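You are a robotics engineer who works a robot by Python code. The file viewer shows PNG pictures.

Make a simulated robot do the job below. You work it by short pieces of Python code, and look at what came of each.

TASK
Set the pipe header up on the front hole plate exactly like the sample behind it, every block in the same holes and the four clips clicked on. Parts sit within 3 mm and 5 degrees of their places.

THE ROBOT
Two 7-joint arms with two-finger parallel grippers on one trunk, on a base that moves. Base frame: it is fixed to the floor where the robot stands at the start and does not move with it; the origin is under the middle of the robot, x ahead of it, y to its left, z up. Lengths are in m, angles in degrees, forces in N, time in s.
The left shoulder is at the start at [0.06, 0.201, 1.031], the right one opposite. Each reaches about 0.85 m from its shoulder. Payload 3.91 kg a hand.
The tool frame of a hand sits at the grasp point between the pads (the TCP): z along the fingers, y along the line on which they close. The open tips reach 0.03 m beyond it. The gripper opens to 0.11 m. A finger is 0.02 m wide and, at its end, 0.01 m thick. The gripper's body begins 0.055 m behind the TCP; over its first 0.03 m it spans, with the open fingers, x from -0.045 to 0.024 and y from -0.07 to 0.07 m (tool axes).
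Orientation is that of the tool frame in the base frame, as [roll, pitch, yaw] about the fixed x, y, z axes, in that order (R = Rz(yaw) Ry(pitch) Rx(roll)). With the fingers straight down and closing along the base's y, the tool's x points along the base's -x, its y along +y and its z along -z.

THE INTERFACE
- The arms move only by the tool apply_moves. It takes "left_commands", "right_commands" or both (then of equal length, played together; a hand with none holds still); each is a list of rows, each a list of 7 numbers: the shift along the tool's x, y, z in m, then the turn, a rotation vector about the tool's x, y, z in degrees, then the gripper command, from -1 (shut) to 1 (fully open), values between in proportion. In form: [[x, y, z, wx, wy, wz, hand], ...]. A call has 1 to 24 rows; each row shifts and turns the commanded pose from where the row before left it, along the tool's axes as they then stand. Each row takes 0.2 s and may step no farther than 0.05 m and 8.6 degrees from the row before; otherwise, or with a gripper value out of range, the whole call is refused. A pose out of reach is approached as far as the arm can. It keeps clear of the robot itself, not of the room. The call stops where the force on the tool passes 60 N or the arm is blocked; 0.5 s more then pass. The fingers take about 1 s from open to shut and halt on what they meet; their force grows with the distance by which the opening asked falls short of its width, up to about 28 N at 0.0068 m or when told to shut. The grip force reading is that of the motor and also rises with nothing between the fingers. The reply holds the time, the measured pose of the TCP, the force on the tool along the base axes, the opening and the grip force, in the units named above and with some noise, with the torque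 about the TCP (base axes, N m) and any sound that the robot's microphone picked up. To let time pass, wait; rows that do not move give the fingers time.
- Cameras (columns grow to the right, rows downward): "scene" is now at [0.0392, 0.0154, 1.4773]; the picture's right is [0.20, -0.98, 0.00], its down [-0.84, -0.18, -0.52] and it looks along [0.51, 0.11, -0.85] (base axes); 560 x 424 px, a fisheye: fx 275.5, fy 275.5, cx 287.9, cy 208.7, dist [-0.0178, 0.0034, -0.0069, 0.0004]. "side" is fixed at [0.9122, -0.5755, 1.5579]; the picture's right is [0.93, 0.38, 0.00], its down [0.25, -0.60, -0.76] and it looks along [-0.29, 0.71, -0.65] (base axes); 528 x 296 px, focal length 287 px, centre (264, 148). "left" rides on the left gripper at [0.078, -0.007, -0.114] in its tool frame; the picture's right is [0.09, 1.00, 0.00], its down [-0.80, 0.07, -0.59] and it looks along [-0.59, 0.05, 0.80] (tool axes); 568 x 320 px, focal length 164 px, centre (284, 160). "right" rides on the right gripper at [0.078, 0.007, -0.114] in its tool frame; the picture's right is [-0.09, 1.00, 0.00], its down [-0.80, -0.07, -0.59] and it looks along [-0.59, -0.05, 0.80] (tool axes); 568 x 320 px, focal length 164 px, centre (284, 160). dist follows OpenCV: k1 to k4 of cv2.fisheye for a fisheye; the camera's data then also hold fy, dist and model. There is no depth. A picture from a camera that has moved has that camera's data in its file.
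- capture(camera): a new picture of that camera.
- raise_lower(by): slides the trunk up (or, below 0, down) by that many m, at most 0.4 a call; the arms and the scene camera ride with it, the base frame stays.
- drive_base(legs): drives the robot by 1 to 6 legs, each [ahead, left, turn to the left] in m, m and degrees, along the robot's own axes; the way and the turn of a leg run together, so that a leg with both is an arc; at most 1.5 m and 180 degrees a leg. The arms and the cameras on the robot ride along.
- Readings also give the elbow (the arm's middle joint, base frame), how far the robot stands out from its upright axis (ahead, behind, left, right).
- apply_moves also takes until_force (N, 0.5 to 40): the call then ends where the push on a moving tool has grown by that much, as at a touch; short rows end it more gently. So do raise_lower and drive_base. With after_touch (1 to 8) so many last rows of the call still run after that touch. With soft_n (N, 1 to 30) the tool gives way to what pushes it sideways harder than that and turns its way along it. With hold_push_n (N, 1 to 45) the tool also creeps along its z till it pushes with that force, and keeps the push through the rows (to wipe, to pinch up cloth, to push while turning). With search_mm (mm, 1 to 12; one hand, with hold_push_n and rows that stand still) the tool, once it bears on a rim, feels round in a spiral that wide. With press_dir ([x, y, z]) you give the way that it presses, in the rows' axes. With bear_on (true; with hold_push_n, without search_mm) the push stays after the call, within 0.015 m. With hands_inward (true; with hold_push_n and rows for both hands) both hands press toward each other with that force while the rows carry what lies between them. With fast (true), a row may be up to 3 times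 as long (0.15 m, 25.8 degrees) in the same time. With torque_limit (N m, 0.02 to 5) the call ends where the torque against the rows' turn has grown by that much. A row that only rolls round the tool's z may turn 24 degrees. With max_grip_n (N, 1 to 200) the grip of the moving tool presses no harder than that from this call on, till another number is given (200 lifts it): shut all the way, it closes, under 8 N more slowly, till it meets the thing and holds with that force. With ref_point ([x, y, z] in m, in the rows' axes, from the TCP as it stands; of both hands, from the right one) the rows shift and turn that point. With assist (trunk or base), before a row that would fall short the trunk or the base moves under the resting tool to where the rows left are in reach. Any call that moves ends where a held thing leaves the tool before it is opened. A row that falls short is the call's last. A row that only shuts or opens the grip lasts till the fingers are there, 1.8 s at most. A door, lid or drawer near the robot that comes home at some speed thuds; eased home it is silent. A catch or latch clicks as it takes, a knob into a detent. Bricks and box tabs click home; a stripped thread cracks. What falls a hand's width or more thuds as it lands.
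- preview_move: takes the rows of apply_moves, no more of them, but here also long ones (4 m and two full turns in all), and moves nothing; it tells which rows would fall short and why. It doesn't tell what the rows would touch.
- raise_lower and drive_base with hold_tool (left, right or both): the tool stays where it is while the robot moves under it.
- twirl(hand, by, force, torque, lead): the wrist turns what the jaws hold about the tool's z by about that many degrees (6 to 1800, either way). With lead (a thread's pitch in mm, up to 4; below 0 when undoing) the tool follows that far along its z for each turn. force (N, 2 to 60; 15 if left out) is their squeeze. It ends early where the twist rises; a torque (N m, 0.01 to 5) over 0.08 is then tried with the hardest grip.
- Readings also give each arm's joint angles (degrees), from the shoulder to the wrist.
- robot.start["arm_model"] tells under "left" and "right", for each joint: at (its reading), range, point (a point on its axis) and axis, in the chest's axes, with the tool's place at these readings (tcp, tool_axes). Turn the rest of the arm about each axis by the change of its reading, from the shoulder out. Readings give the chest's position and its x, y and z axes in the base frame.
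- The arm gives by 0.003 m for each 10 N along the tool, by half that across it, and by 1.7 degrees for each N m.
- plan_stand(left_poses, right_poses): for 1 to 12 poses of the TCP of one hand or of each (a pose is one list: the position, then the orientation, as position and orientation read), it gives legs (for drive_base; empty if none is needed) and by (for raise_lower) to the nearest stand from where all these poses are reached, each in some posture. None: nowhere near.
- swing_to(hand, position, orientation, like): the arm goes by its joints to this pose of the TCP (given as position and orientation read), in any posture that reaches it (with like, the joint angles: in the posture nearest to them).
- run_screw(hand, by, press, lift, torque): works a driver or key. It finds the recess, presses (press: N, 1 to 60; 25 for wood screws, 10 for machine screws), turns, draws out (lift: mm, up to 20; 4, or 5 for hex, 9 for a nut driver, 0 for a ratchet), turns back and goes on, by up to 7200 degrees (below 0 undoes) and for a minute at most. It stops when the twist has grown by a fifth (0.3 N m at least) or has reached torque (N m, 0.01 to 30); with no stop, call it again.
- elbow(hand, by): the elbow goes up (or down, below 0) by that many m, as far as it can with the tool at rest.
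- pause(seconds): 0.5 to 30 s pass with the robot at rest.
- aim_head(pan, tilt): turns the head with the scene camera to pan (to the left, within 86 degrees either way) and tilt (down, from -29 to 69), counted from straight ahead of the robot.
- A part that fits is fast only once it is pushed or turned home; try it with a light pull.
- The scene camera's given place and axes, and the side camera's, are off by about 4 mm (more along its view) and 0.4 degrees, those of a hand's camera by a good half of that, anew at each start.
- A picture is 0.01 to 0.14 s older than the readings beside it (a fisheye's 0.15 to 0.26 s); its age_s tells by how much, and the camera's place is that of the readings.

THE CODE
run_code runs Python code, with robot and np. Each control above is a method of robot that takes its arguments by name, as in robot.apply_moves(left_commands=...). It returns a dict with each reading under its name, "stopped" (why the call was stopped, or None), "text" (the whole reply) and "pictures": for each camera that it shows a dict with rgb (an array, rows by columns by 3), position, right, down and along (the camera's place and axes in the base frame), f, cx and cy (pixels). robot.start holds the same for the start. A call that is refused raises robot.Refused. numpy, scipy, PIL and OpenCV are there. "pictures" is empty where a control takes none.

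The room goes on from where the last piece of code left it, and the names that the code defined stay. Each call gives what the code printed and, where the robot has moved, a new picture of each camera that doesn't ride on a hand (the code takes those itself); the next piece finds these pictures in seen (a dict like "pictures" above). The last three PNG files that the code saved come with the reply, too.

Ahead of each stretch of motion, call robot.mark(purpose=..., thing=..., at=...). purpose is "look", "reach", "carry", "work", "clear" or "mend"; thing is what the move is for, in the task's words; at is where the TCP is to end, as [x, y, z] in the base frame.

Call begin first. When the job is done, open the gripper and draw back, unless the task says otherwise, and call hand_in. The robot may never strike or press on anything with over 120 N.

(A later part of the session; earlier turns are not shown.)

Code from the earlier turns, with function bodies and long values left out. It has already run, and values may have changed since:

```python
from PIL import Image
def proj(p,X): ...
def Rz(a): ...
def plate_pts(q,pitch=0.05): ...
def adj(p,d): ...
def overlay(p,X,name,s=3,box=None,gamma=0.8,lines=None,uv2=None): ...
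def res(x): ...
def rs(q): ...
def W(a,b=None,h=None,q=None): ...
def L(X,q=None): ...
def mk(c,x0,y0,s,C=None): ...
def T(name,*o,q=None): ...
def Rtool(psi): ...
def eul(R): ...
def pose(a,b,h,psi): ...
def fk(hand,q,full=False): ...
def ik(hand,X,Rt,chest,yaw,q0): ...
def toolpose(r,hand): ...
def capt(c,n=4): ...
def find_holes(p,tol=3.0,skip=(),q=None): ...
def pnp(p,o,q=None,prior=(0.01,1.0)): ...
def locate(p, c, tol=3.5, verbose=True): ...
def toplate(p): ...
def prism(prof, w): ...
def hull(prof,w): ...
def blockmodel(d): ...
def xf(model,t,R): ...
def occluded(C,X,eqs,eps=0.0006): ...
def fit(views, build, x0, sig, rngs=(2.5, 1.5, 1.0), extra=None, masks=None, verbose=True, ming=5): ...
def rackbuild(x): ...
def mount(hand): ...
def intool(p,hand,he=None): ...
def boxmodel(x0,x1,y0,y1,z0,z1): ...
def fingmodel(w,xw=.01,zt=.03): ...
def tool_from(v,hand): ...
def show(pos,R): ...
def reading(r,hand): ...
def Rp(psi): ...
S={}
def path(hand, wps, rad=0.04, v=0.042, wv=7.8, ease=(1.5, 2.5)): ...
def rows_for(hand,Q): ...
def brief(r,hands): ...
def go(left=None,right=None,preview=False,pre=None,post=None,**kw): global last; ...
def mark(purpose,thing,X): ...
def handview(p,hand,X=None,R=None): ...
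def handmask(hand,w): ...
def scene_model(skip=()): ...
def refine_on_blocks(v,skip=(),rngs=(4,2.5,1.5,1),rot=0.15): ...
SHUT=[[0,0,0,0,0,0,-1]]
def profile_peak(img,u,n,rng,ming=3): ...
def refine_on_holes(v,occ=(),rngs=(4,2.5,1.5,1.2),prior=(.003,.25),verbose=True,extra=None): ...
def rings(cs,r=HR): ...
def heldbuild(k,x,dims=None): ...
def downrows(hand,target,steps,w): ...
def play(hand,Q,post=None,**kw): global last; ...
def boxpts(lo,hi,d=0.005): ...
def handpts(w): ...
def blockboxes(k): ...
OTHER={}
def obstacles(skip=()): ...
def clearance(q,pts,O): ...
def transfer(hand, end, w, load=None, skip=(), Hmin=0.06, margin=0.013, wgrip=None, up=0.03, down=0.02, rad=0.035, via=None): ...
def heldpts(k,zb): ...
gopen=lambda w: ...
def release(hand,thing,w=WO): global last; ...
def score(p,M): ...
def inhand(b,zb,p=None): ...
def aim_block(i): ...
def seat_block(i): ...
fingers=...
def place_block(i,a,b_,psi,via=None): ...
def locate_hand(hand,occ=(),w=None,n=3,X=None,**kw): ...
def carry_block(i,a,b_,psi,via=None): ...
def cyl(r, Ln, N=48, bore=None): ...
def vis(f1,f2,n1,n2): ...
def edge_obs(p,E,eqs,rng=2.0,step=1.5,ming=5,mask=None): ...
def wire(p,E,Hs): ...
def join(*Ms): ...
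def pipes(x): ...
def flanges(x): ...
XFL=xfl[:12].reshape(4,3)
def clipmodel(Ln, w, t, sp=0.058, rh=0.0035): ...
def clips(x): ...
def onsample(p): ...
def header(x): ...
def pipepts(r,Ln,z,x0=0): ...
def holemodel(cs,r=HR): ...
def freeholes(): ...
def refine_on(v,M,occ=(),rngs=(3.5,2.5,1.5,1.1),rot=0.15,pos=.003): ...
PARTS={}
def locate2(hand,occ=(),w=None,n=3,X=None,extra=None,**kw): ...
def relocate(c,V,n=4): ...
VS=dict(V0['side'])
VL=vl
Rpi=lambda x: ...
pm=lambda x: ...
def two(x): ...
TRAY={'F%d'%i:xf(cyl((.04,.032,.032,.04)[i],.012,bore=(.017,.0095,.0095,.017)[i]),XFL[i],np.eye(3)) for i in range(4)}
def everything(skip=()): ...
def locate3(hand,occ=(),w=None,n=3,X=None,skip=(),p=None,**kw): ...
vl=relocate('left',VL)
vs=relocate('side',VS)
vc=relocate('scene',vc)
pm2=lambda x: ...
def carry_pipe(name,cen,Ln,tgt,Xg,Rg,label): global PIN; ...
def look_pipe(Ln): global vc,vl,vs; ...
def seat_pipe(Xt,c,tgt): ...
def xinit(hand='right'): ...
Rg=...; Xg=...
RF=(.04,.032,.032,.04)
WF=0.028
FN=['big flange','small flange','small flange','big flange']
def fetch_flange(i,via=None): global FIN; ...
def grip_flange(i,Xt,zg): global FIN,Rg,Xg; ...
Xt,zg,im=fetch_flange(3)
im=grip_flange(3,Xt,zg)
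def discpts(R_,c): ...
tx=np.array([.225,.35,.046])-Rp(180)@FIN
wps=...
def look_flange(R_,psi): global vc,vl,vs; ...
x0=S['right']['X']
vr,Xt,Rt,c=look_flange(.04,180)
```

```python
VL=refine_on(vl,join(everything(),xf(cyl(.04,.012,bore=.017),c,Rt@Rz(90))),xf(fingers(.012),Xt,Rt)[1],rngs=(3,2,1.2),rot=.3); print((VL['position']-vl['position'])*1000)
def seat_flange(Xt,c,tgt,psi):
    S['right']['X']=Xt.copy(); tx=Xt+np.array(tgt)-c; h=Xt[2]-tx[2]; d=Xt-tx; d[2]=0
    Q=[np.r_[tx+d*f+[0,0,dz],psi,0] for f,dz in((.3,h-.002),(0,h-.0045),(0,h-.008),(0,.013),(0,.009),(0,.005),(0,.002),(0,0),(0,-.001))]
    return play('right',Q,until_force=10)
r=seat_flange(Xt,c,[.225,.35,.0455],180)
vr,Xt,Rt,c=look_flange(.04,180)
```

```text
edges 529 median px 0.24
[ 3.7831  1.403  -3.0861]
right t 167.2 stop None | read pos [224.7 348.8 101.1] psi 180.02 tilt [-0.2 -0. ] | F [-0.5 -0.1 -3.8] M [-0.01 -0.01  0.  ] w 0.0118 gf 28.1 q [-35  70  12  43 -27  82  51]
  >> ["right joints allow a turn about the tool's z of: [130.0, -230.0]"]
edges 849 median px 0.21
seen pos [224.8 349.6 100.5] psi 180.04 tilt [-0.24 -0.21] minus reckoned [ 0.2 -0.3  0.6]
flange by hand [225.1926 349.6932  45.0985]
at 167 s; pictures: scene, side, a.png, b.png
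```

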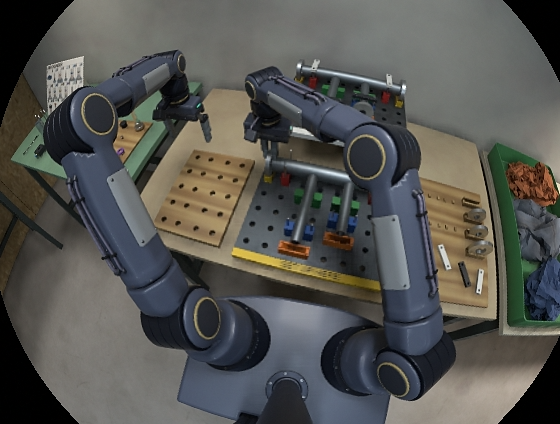

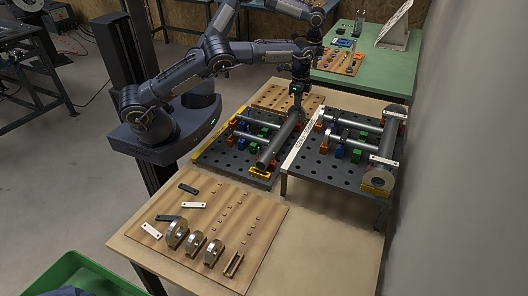

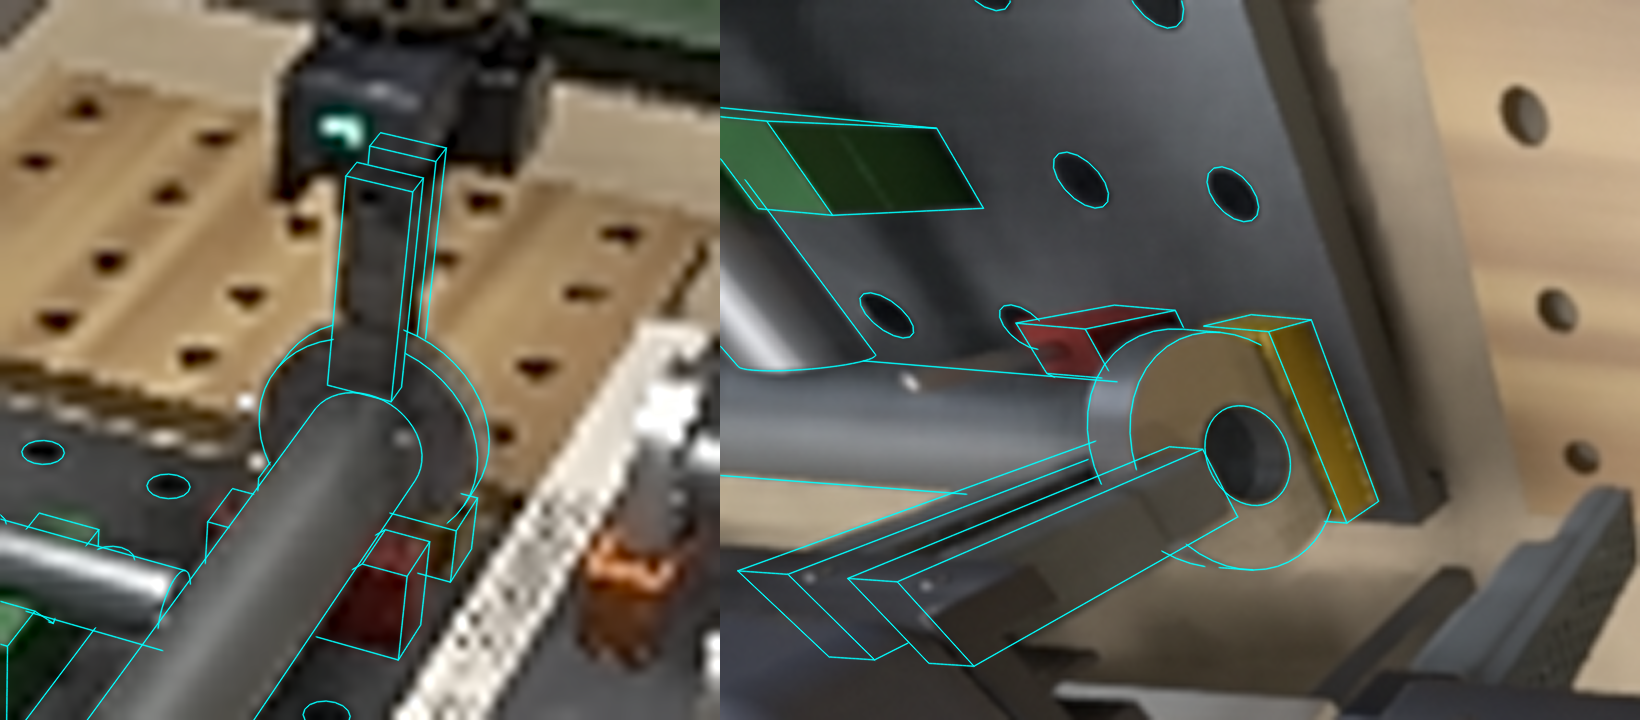

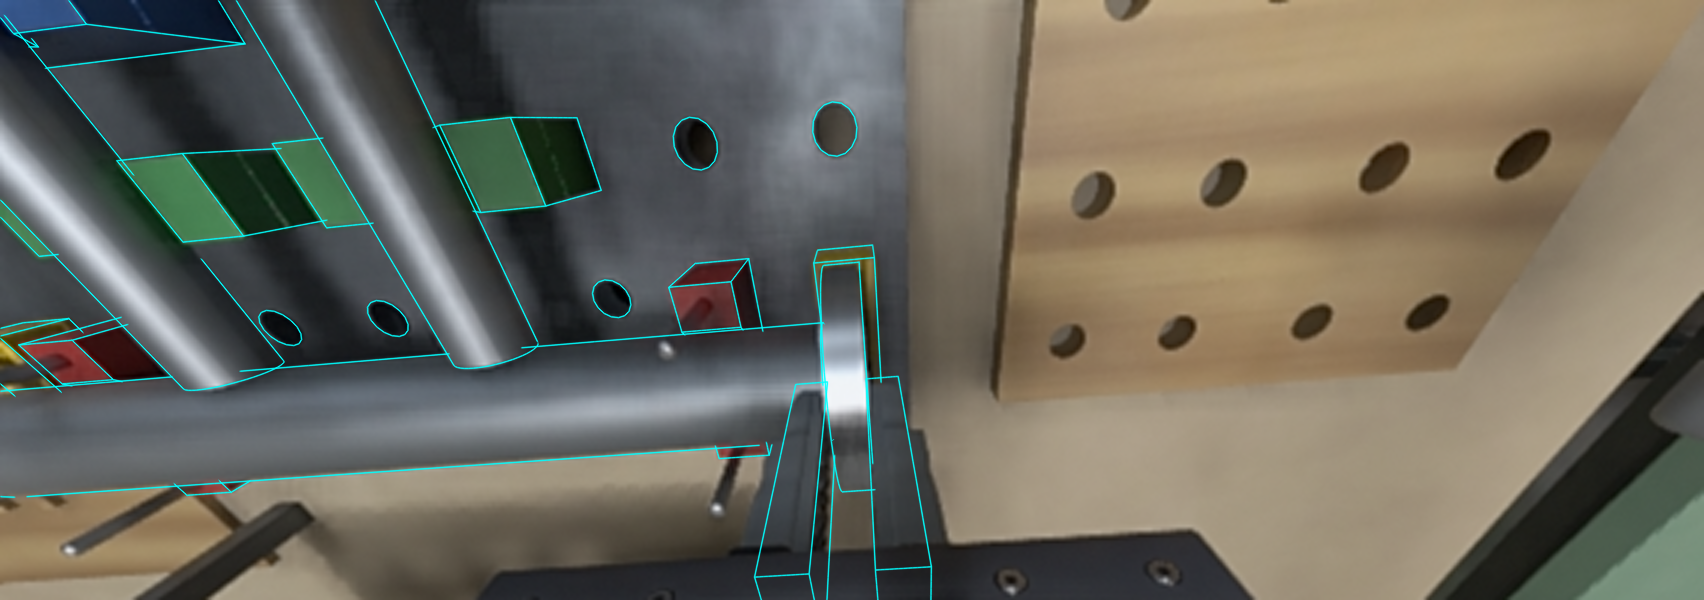

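```python
x0=S['right']['X']
r=play('right',[np.r_[x0-[0,0,d],180,0] for d in(.001,.0018)],until_force=10)
print(r['right_ft_force'])
if r['right_ft_force'][2]>-2.2:
    PARTS['FL']=xf(cyl(.04,.012,bore=.017),np.array([.225,.35,.0445]),Rz(90)); OTHER['FLP']=((.185,.344,.005),(.265,.356,.086))
    release('right','big flange',WF)
    Xt,zg,im=fetch_flange(2,via=(.19,.0,215)); Image.fromarray(im).save('a.png')
```

```text
right t 167.9 stop None | read pos [225.6 348.9 100.8] psi 180.02 tilt [-0.   0.1] | F [1.4 1.3 1. ] M [ 0.05 -0.05  0.  ] w 0.0118 gf 28.9 q [-35  70  12  44 -27  81  51]
  >> ["right joints allow a turn about the tool's z of: [130.0, -230.0]"]
[1.5, 1.2, 1.0]
arc height 0.135 tightest FLP
right t 173.8 stop None | read pos [ 240.7 -308.6   80.5] psi 269.82 tilt [-0.3  0.1] | F [ 0.  -0.4 -0.4] M [ 0.   -0.01 -0.01] w 0.028 gf 0.0 q [  39   38   20   67  -32   71 -102]
  >> ["right joints allow a turn about the tool's z of: [320.0, -80.0]"]
edges 645 median px 0.23
seen pos [ 239.5 -307.6   80.9] psi 269.81 tilt [-0.32 -0.01] minus reckoned [-0.8 -0.6 -0. ]
at 174 s; pictures: scene, side, a.png
```

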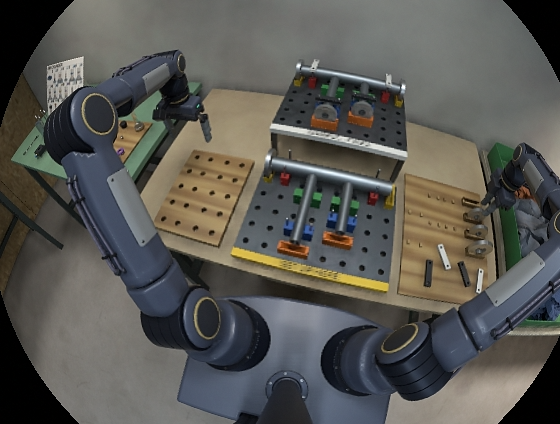

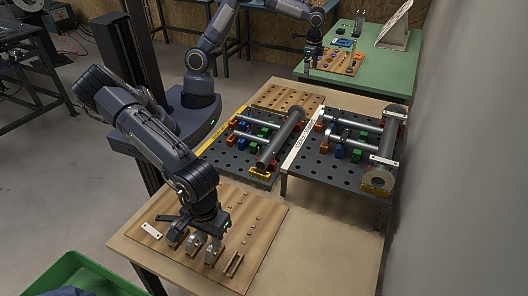

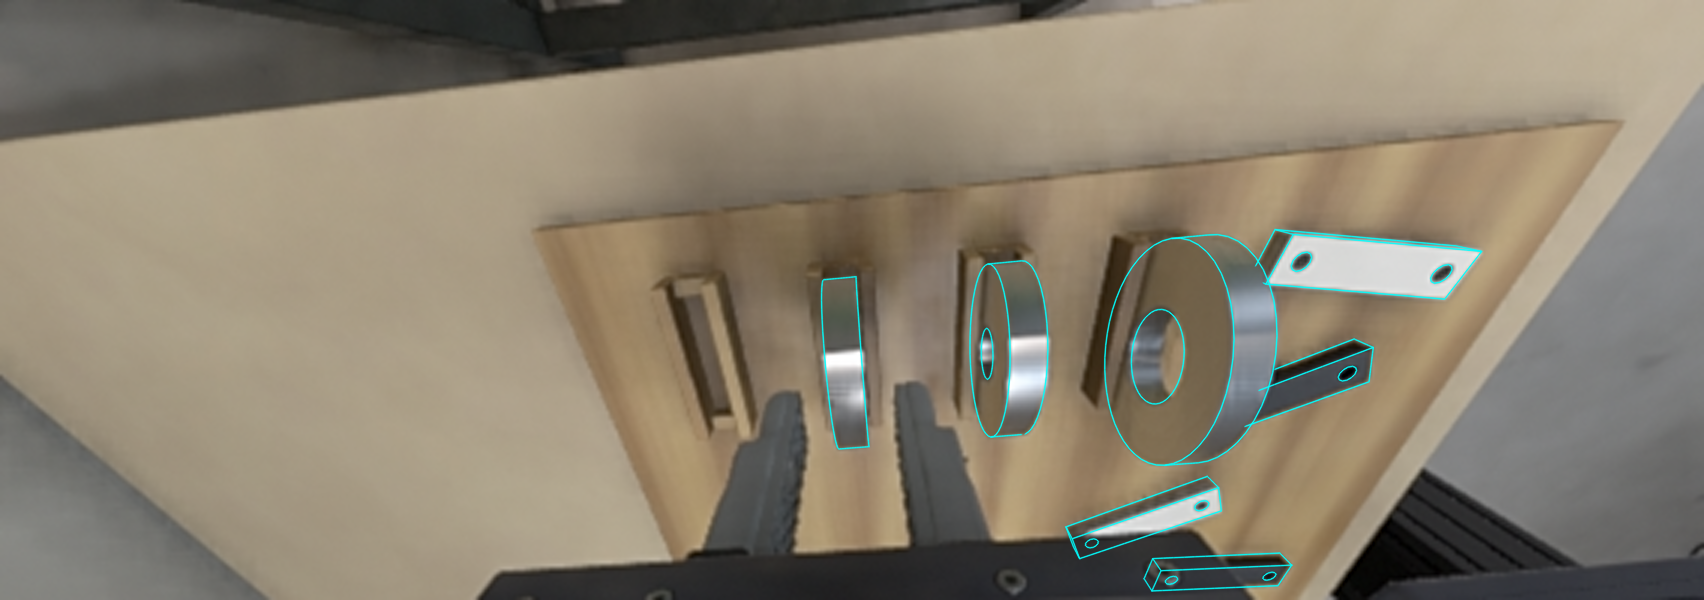

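```python
def carry_flange(i,tgt,psi,out,via=None):
    S['right']['X']=Xg.copy(); OTHER.pop('F%d'%i); TRAY.pop('F%d'%i)
    tx=np.array(tgt)-Rp(psi)@FIN
    wps=transfer('right',np.r_[tx+np.array(out)+[0,0,.026],psi],0,load=discpts(RF[i],FIN),wgrip=.012,up=.02,down=.012,margin=.014,via=via)
    w=list(wps[-2]); w[0]+=out[0]; w[1]+=out[1]; wps[-2]=tuple(w)
    print(np.round(np.array([w[:4] for w in wps]),3))
    mark('carry',FN[i],tx); go(right=wps)
    return look_flange(RF[i],psi)
im=grip_flange(2,Xt,zg); Image.fromarray(im).save('c.png')
vr,Xt,Rt,c=carry_flange(2,[0,.225,.0445],270,[-.004,0,0],via=(.0,.06,270))
```

```text
right t 175.5 stop None | read pos [ 238.7 -307.    57.6] psi 269.82 tilt [-0.3  0.2] | F [ 0.9  0.5 -0.9] M [ 0.05 -0.03 -0.02] w 0.0119 gf 28.0 q [  40   40   19   68  -33   68 -101]
  >> ["right joints allow a turn about the tool's z of: [320.0, -80.0]"]
edges 562 median px 0.21
seen pos [ 239.9 -307.    59.1] psi 269.75 tilt [-0.28  0.05] minus reckoned [-0.3  0.1  0.1]
in hand [ 0.0911 -0.5476 48.0881]
arc height 0.151 tightest longP
[[  0.24   -0.307   0.151 270.   ]
 [  0.      0.06    0.151 270.   ]
 [ -0.009   0.225   0.151 270.   ]
 [ -0.005   0.225   0.119 270.   ]]
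right t 180.5 stop None | read pos [ -4.5 225.8 119.2] psi 269.82 tilt [-0.3  0.1] | F [-0.4  0.3 -4.1] M [-0.01  0.01  0.01] w 0.0119 gf 28.1 q [-20  37  40 111 -37  64  -5]
  >> ["right joints allow a turn about the tool's z of: [230.0, -190.0]"]
edges 1042 median px 0.21
seen pos [ -4.5 224.7 119.5] psi 269.92 tilt [-0.43  0.11] minus reckoned [ 0.1 -0.3  0.9]
flange by hand [ -4.2849 224.7468  71.4325]
at 180 s; pictures: scene, side, c.png, a.png, b.png
```

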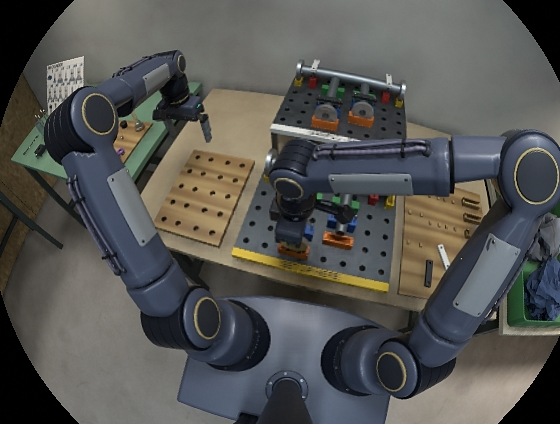

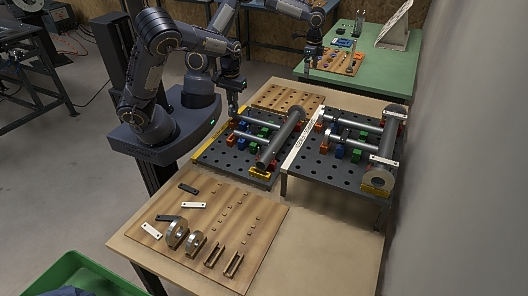

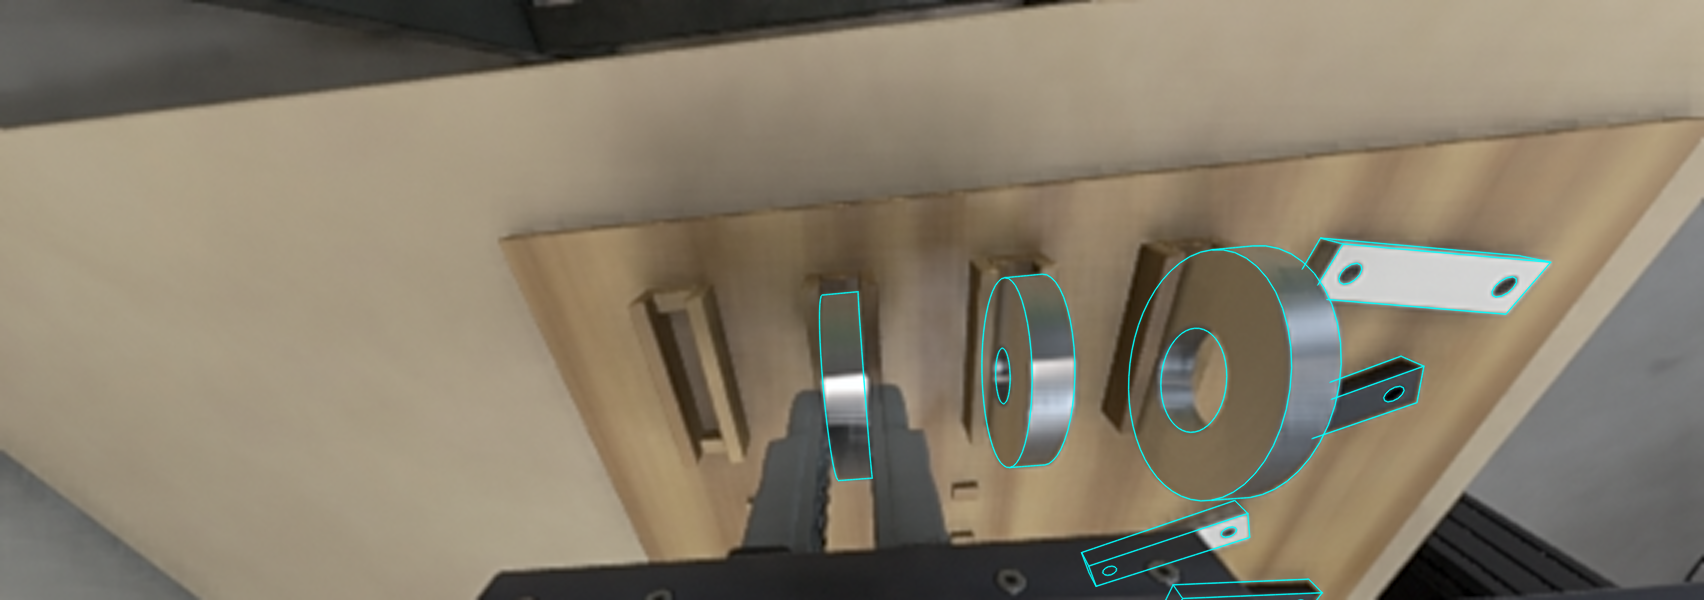

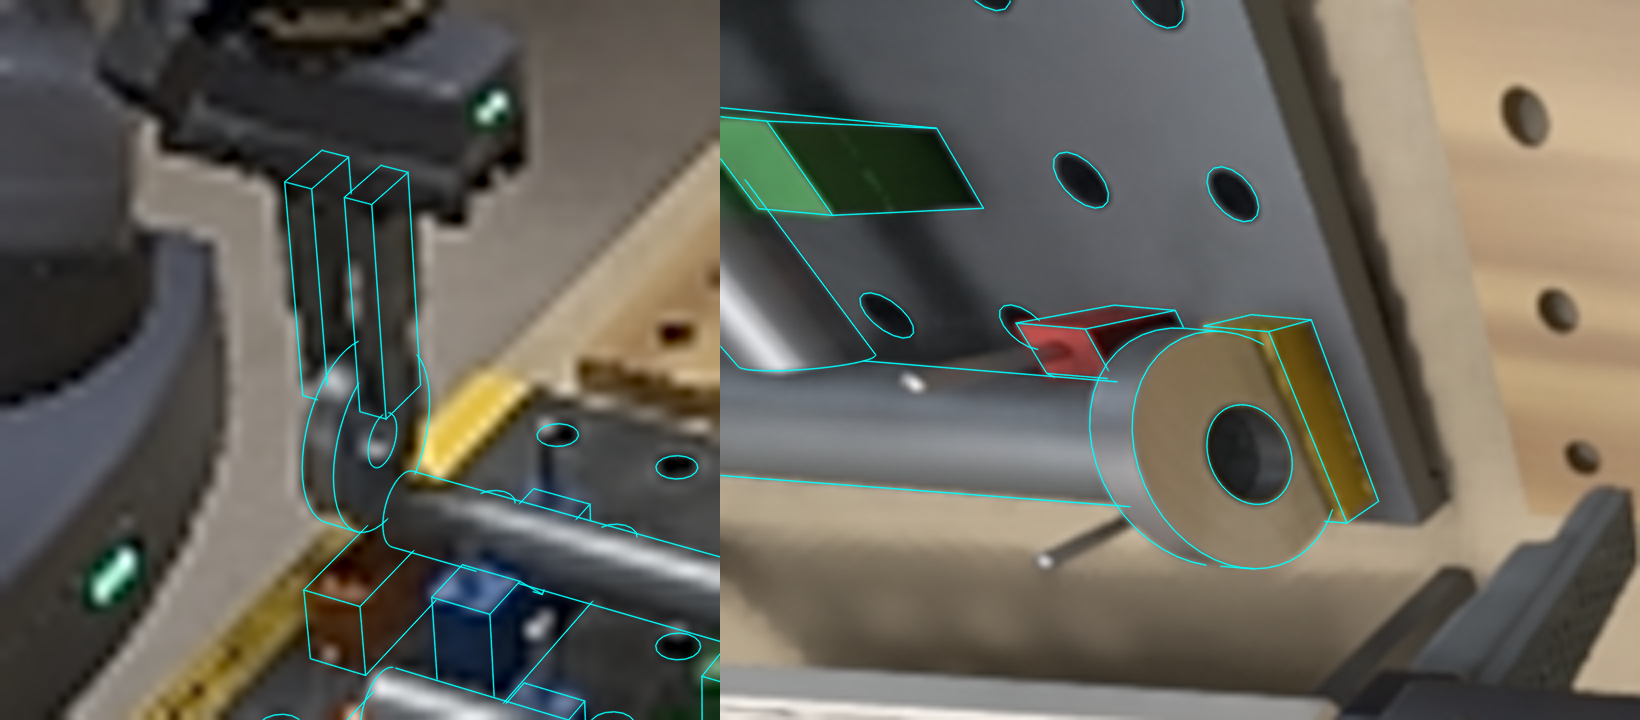

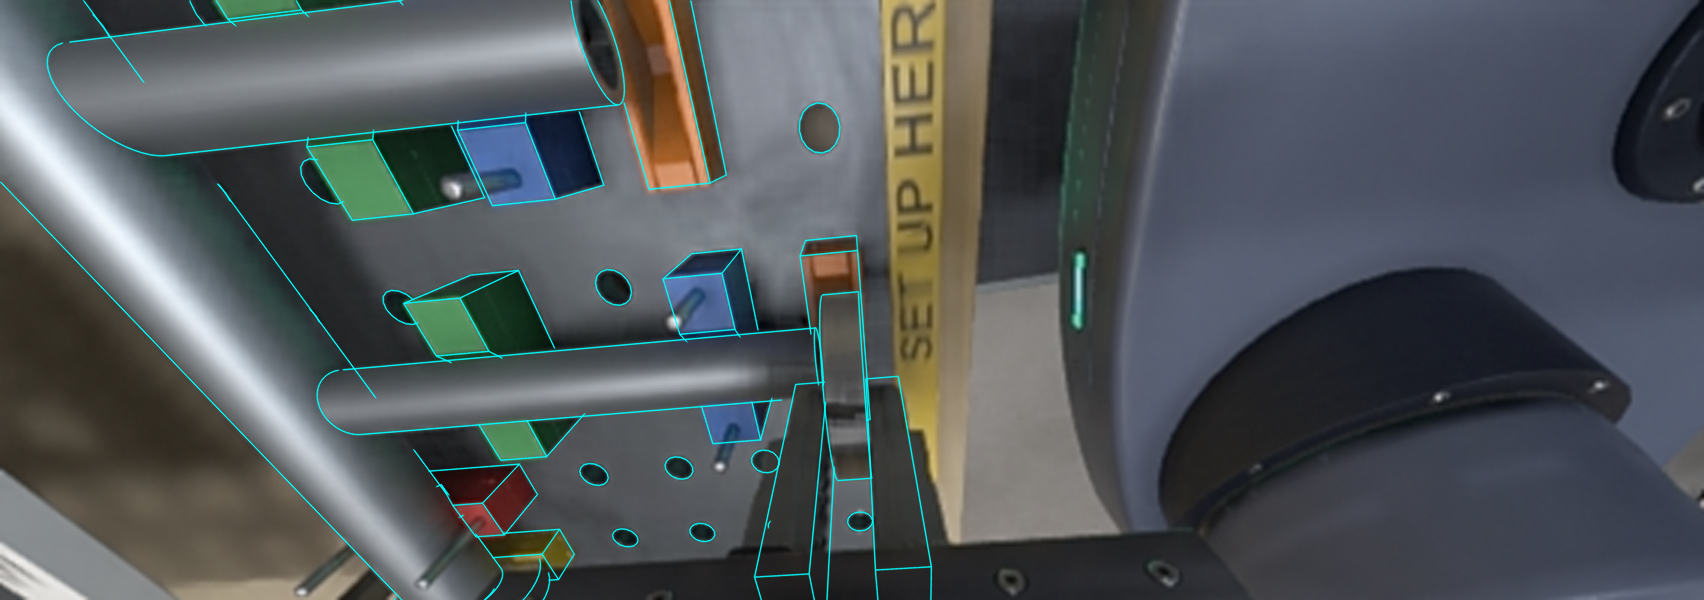

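```python
FIN[1]=-.0001; c=Xt+Rt@FIN
r=seat_flange(Xt,c,[0,.225,.044],270)
vr,Xt,Rt,c=look_flange(.032,270)
if r['right_ft_force'][2]>-1.8 and abs(c[2]-.045)<.002:
    PARTS['F2']=xf(cyl(.032,.012,bore=.0095),np.array([0,.225,.045]),np.eye(3)); OTHER['F2P']=((-.006,.193,.013),(.006,.257,.078))
    release('right','small flange',WF)
    Xt,zg,im=fetch_flange(1); Image.fromarray(im).save('c.png')
```

```text
right t 182.6 stop None | read pos [  0.1 224.8  91.7] psi 269.82 tilt [-0.3  0.2] | F [-0.7  0.4  1.9] M [ 0.02  0.03 -0.02] w 0.0119 gf 27.6 q [-21  40  37 112 -40  60  -4]
  >> ["right joints allow a turn about the tool's z of: [230.0, -190.0]"]
edges 938 median px 0.22
seen pos [ -0.1 225.4  92.9] psi 269.92 tilt [-0.47  0.22] minus reckoned [-0.4  0.4  1.8]
flange by hand [ -0.4249 225.4581  44.7759]
arc height 0.128 tightest F2P
right t 188.3 stop None | read pos [ 179.2 -306.6   79.3] psi 269.92 tilt [0.  0.1] | F [0.5 0.4 0.4] M [ 0.   -0.03  0.  ] w 0.0279 gf 0.0 q [  46   29   22   82  -32   64 -102]
  >> ["right joints allow a turn about the tool's z of: [330.0, -80.0]"]
edges 525 median px 0.21
seen pos [ 179.2 -307.    80.1] psi 269.82 tilt [-0.01  0.04] minus reckoned [-1.1  0.  -0.7]
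at 188 s; pictures: scene, side, a.png, b.png, c.png
```

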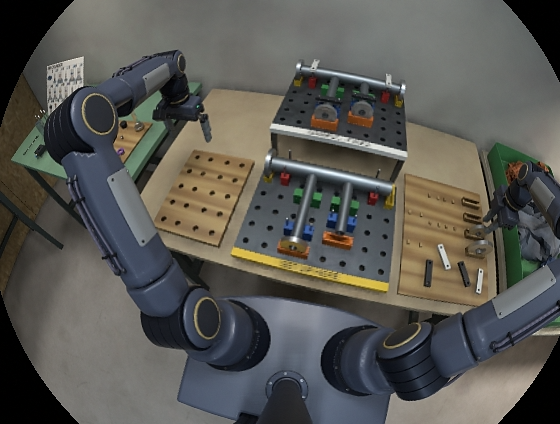

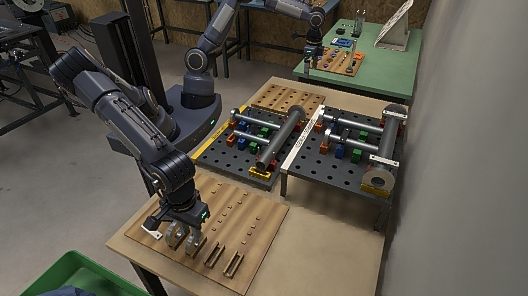

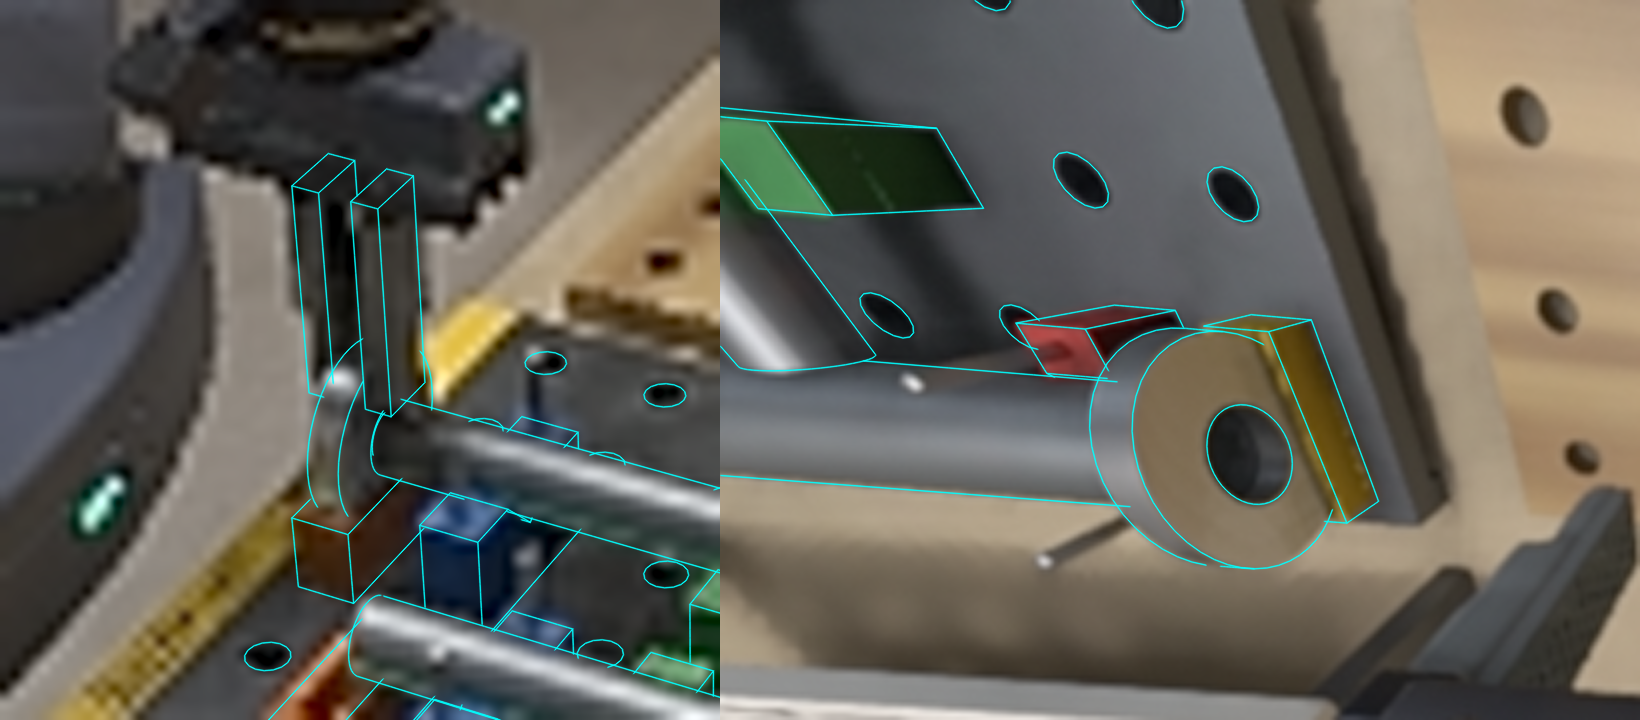

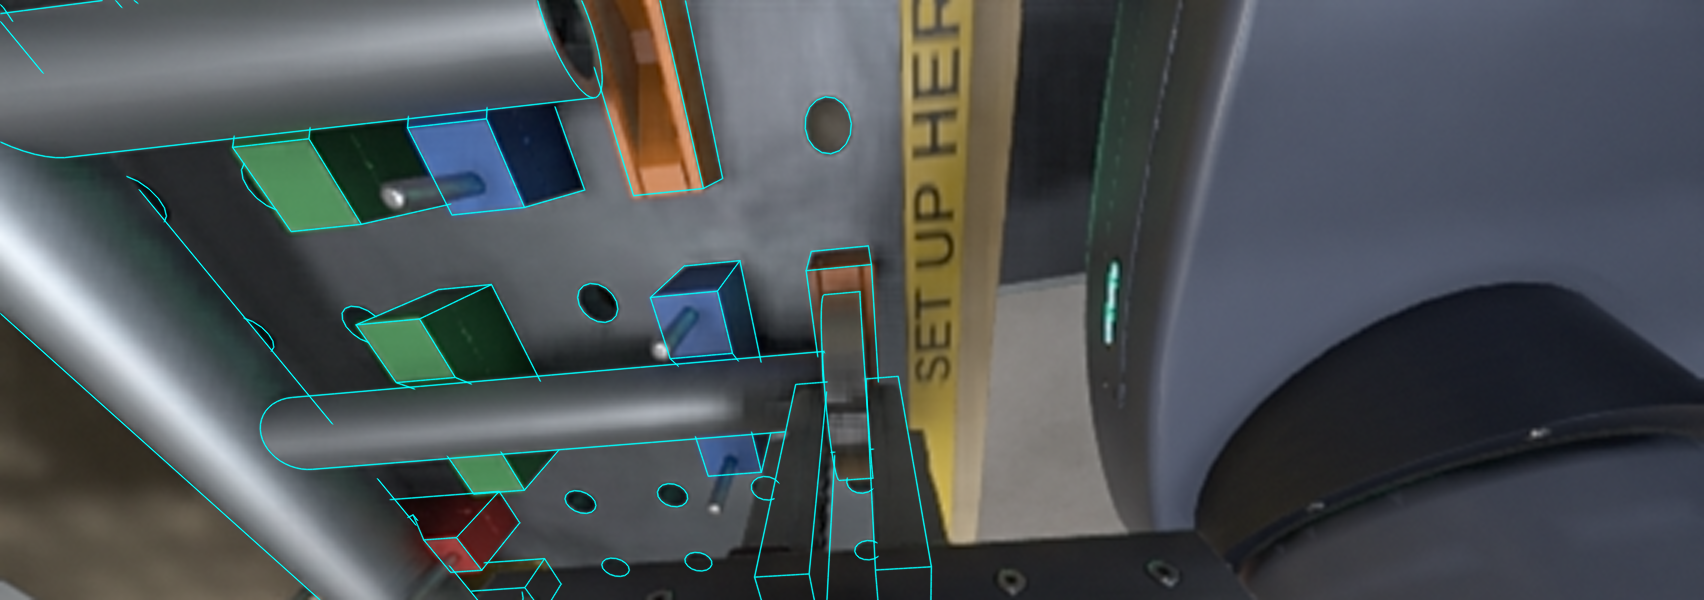

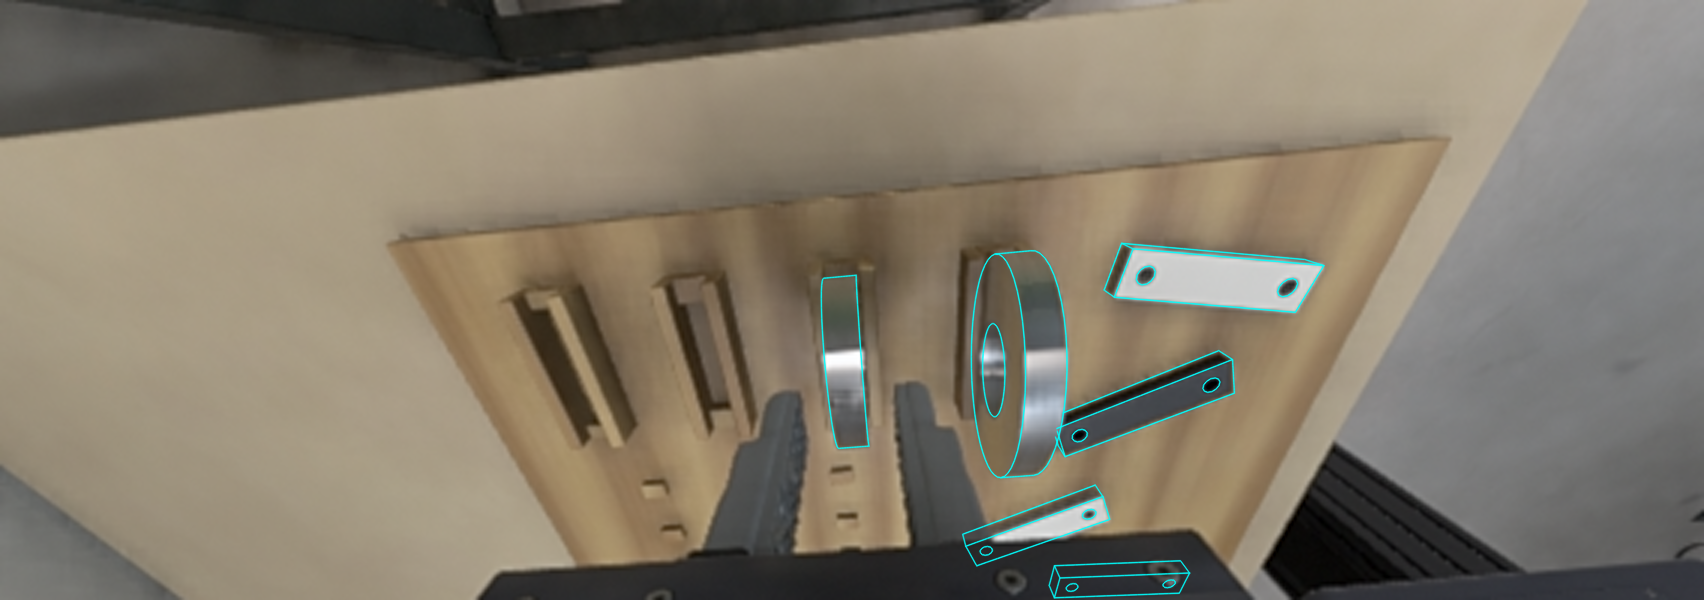

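```python
im=grip_flange(1,Xt,zg); FIN[1]=-.0001
vr,Xt,Rt,c=carry_flange(1,[.05,.125,.0445],270,[-.004,0,0],via=(.045,-.02,270))
if np.linalg.norm(Xt-S['right']['X'])<.003:
    r=seat_flange(Xt,c,[.05,.125,.044],270)
    vr,Xt,Rt,c=look_flange(.032,270)
    if r['right_ft_force'][2]>-1.8 and abs(c[2]-.045)<.002:
        PARTS['F1']=xf(cyl(.032,.012,bore=.0095),np.array([.05,.125,.045]),np.eye(3)); OTHER['F1P']=((.044,.093,.013),(.056,.157,.078))
        release('right','small flange',WF)
        Xt,zg,im=fetch_flange(0); Image.fromarray(im).save('c.png')
```

```text
right t 190.2 stop None | read pos [ 181.6 -308.2   58. ] psi 269.82 tilt [-0.3  0.1] | F [-0.3 -0.3 -0.3] M [ 0.01  0.03 -0.03] w 0.0119 gf 28.2 q [  46   31   21   82  -32   62 -102]
  >> ["right joints allow a turn about the tool's z of: [330.0, -80.0]"]
edges 467 median px 0.2
seen pos [ 180.6 -307.6   59. ] psi 269.88 tilt [-0.19  0.25] minus reckoned [ 0.4 -0.6  0.2]
in hand [-0.3426  0.216  48.2329]
arc height 0.151 tightest shortP
[[  0.181  -0.308   0.151 270.   ]
 [  0.045  -0.02    0.151 270.   ]
 [  0.042   0.125   0.151 270.   ]
 [  0.046   0.125   0.119 270.   ]]
right t 193.9 stop None | read pos [ 45.3 124.4 118.8] psi 269.82 tilt [-0.2  0.1] | F [-0.1  0.2 -3.2] M [0.02 0.03 0.  ] w 0.0119 gf 28.0 q [  0  28  42 116 -38  63 -22]
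  >> ["right joints allow a turn about the tool's z of: [290.0, -180.0]"]
edges 836 median px 0.18
seen pos [ 45.1 125.7 119.3] psi 269.94 tilt [-0.02 -0.03] minus reckoned [-0.8  1.   0.6]
flange by hand [ 45.223  126.0097  71.0899]
right t 195.9 stop None | read pos [ 52.4 123.8  93. ] psi 269.92 tilt [-0.  -0.1] | F [-0.6 -0.7  3.8] M [0.01 0.   0.02] w 0.0119 gf 28.2 q [ -1  31  39 117 -41  59 -20]
  >> ["right joints allow a turn about the tool's z of: [290.0, -170.0]"]
edges 762 median px 0.19
seen pos [ 50.9 125.   92.9] psi 269.92 tilt [ 0.01 -0.05] minus reckoned [0.9 0.3 1.7]
flange by hand [ 50.9564 125.252   44.6516]
arc height 0.128 tightest F1P
right t 201.7 stop None | read pos [ 122.6 -304.1   95.6] psi 270.02 tilt [-0.1 -0. ] | F [-0.5  0.1 -0.9] M [ 0.01 -0.02  0.  ] w 0.0278 gf 0.1 q [  53   20   24   93  -29   61 -105]
  >> ["right joints allow a turn about the tool's z of: [340.0, -70.0]"]
edges 317 median px 0.2
seen pos [ 121.3 -303.5   96.1] psi 269.86 tilt [-0.06 -0.23] minus reckoned [ 1.4  0.  -1.1]
at 202 s; pictures: scene, side, a.png, b.png, c.png
```

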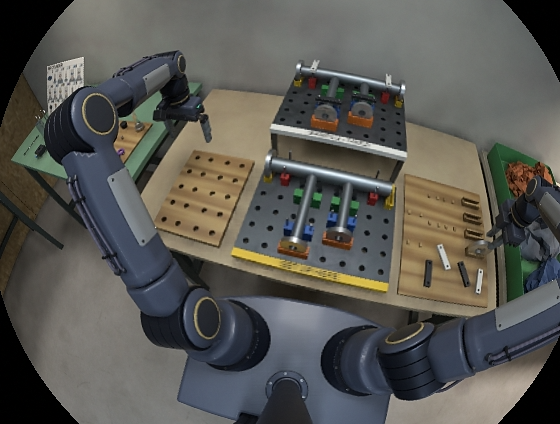

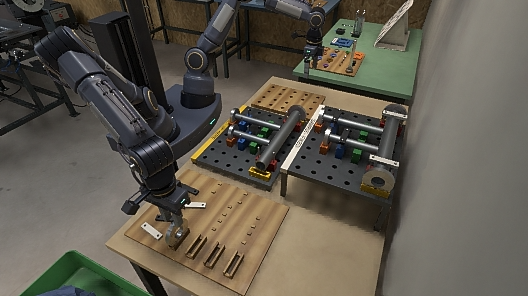

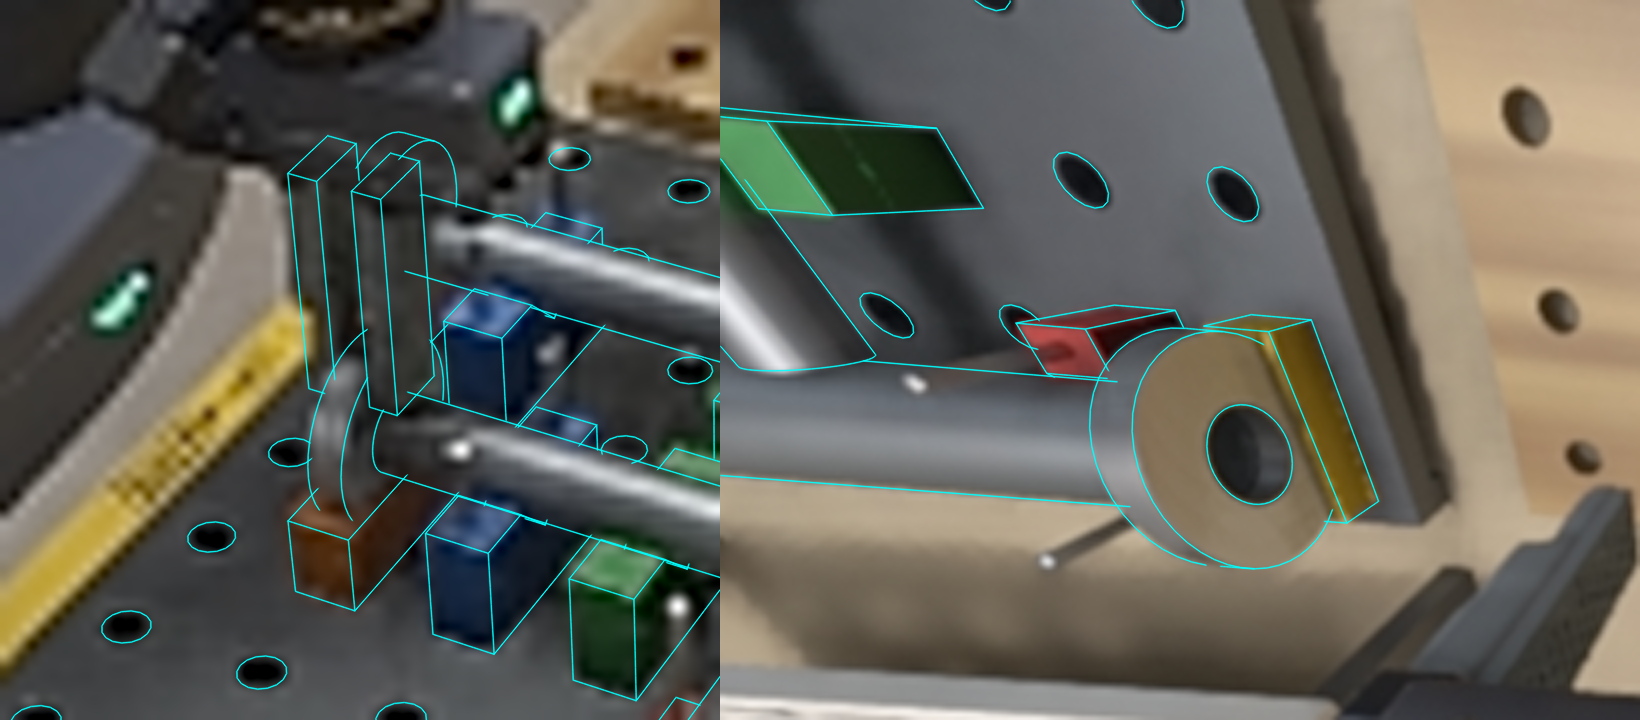

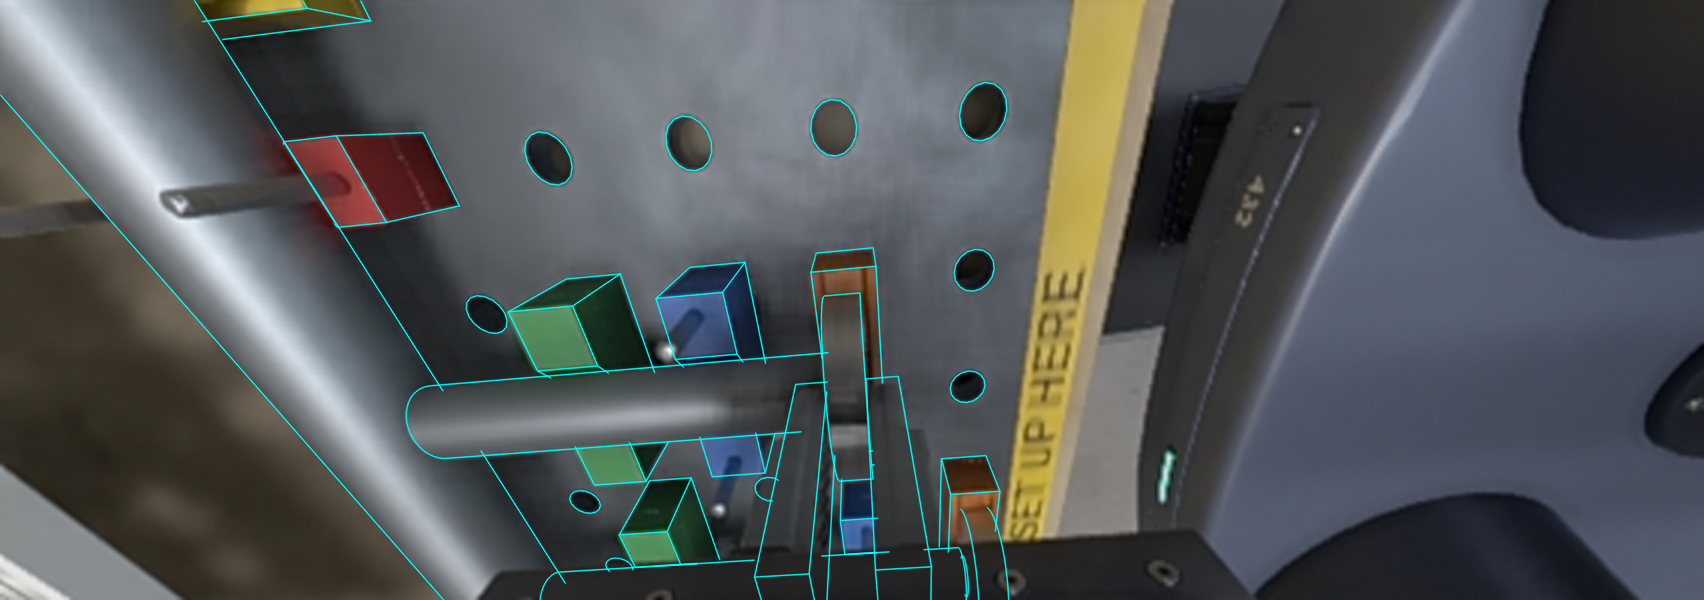

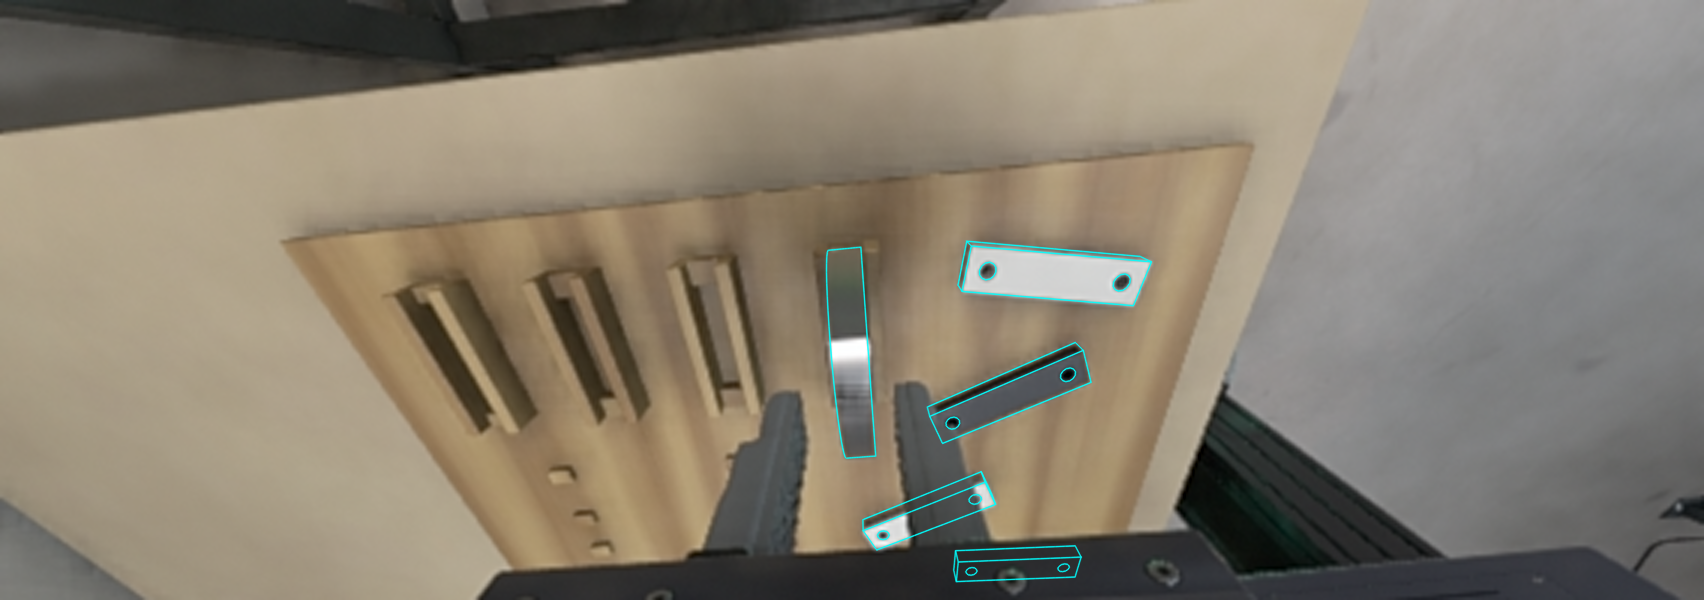

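```python
im=grip_flange(0,Xt,zg); FIN[1]=0.0001
vr,Xt,Rt,c=carry_flange(0,[.225,0,.0445],180,[0,-.004,0],via=(.205,-.08,190))
```

```text
right t 203.4 stop None | read pos [ 119.1 -303.4   74.2] psi 270.02 tilt [-0.3 -0. ] | F [0.9 0.1 0.3] M [ 0.01 -0.01  0.01] w 0.0121 gf 28.3 q [  54   22   24   94  -30   58 -104]
  >> ["right joints allow a turn about the tool's z of: [340.0, -80.0]"]
edges 313 median px 0.19
seen pos [ 120.  -303.5   75.2] psi 270.08 tilt [-0.36 -0.05] minus reckoned [0.  0.1 0. ]
in hand [ 0.0363 -0.3278 56.0164]
arc height 0.147 tightest mainP
[[  0.12   -0.303   0.147 270.   ]
 [  0.205  -0.08    0.147 190.   ]
 [  0.225  -0.008   0.147 180.   ]
 [  0.225  -0.004   0.127 180.   ]]
right t 207.0 stop None | read pos [226.9  -4.8 125.6] psi 180.12 tilt [-0.  0.] | F [-0.   0.2 -3.5] M [ 0.03 -0.02  0.01] w 0.0121 gf 28.0 q [  5  33  18  87 -32  69  28]
  >> ["right joints allow a turn about the tool's z of: [210.0, -220.0]"]
edges 773 median px 0.2
seen pos [224.9  -4.2 127.5] psi 180.04 tilt [ 0.31 -0.04] minus reckoned [-0.2 -0.1  0.9]
flange by hand [225.1216  -4.1109  71.4356]
at 207 s; pictures: scene, side, a.png, b.png
```

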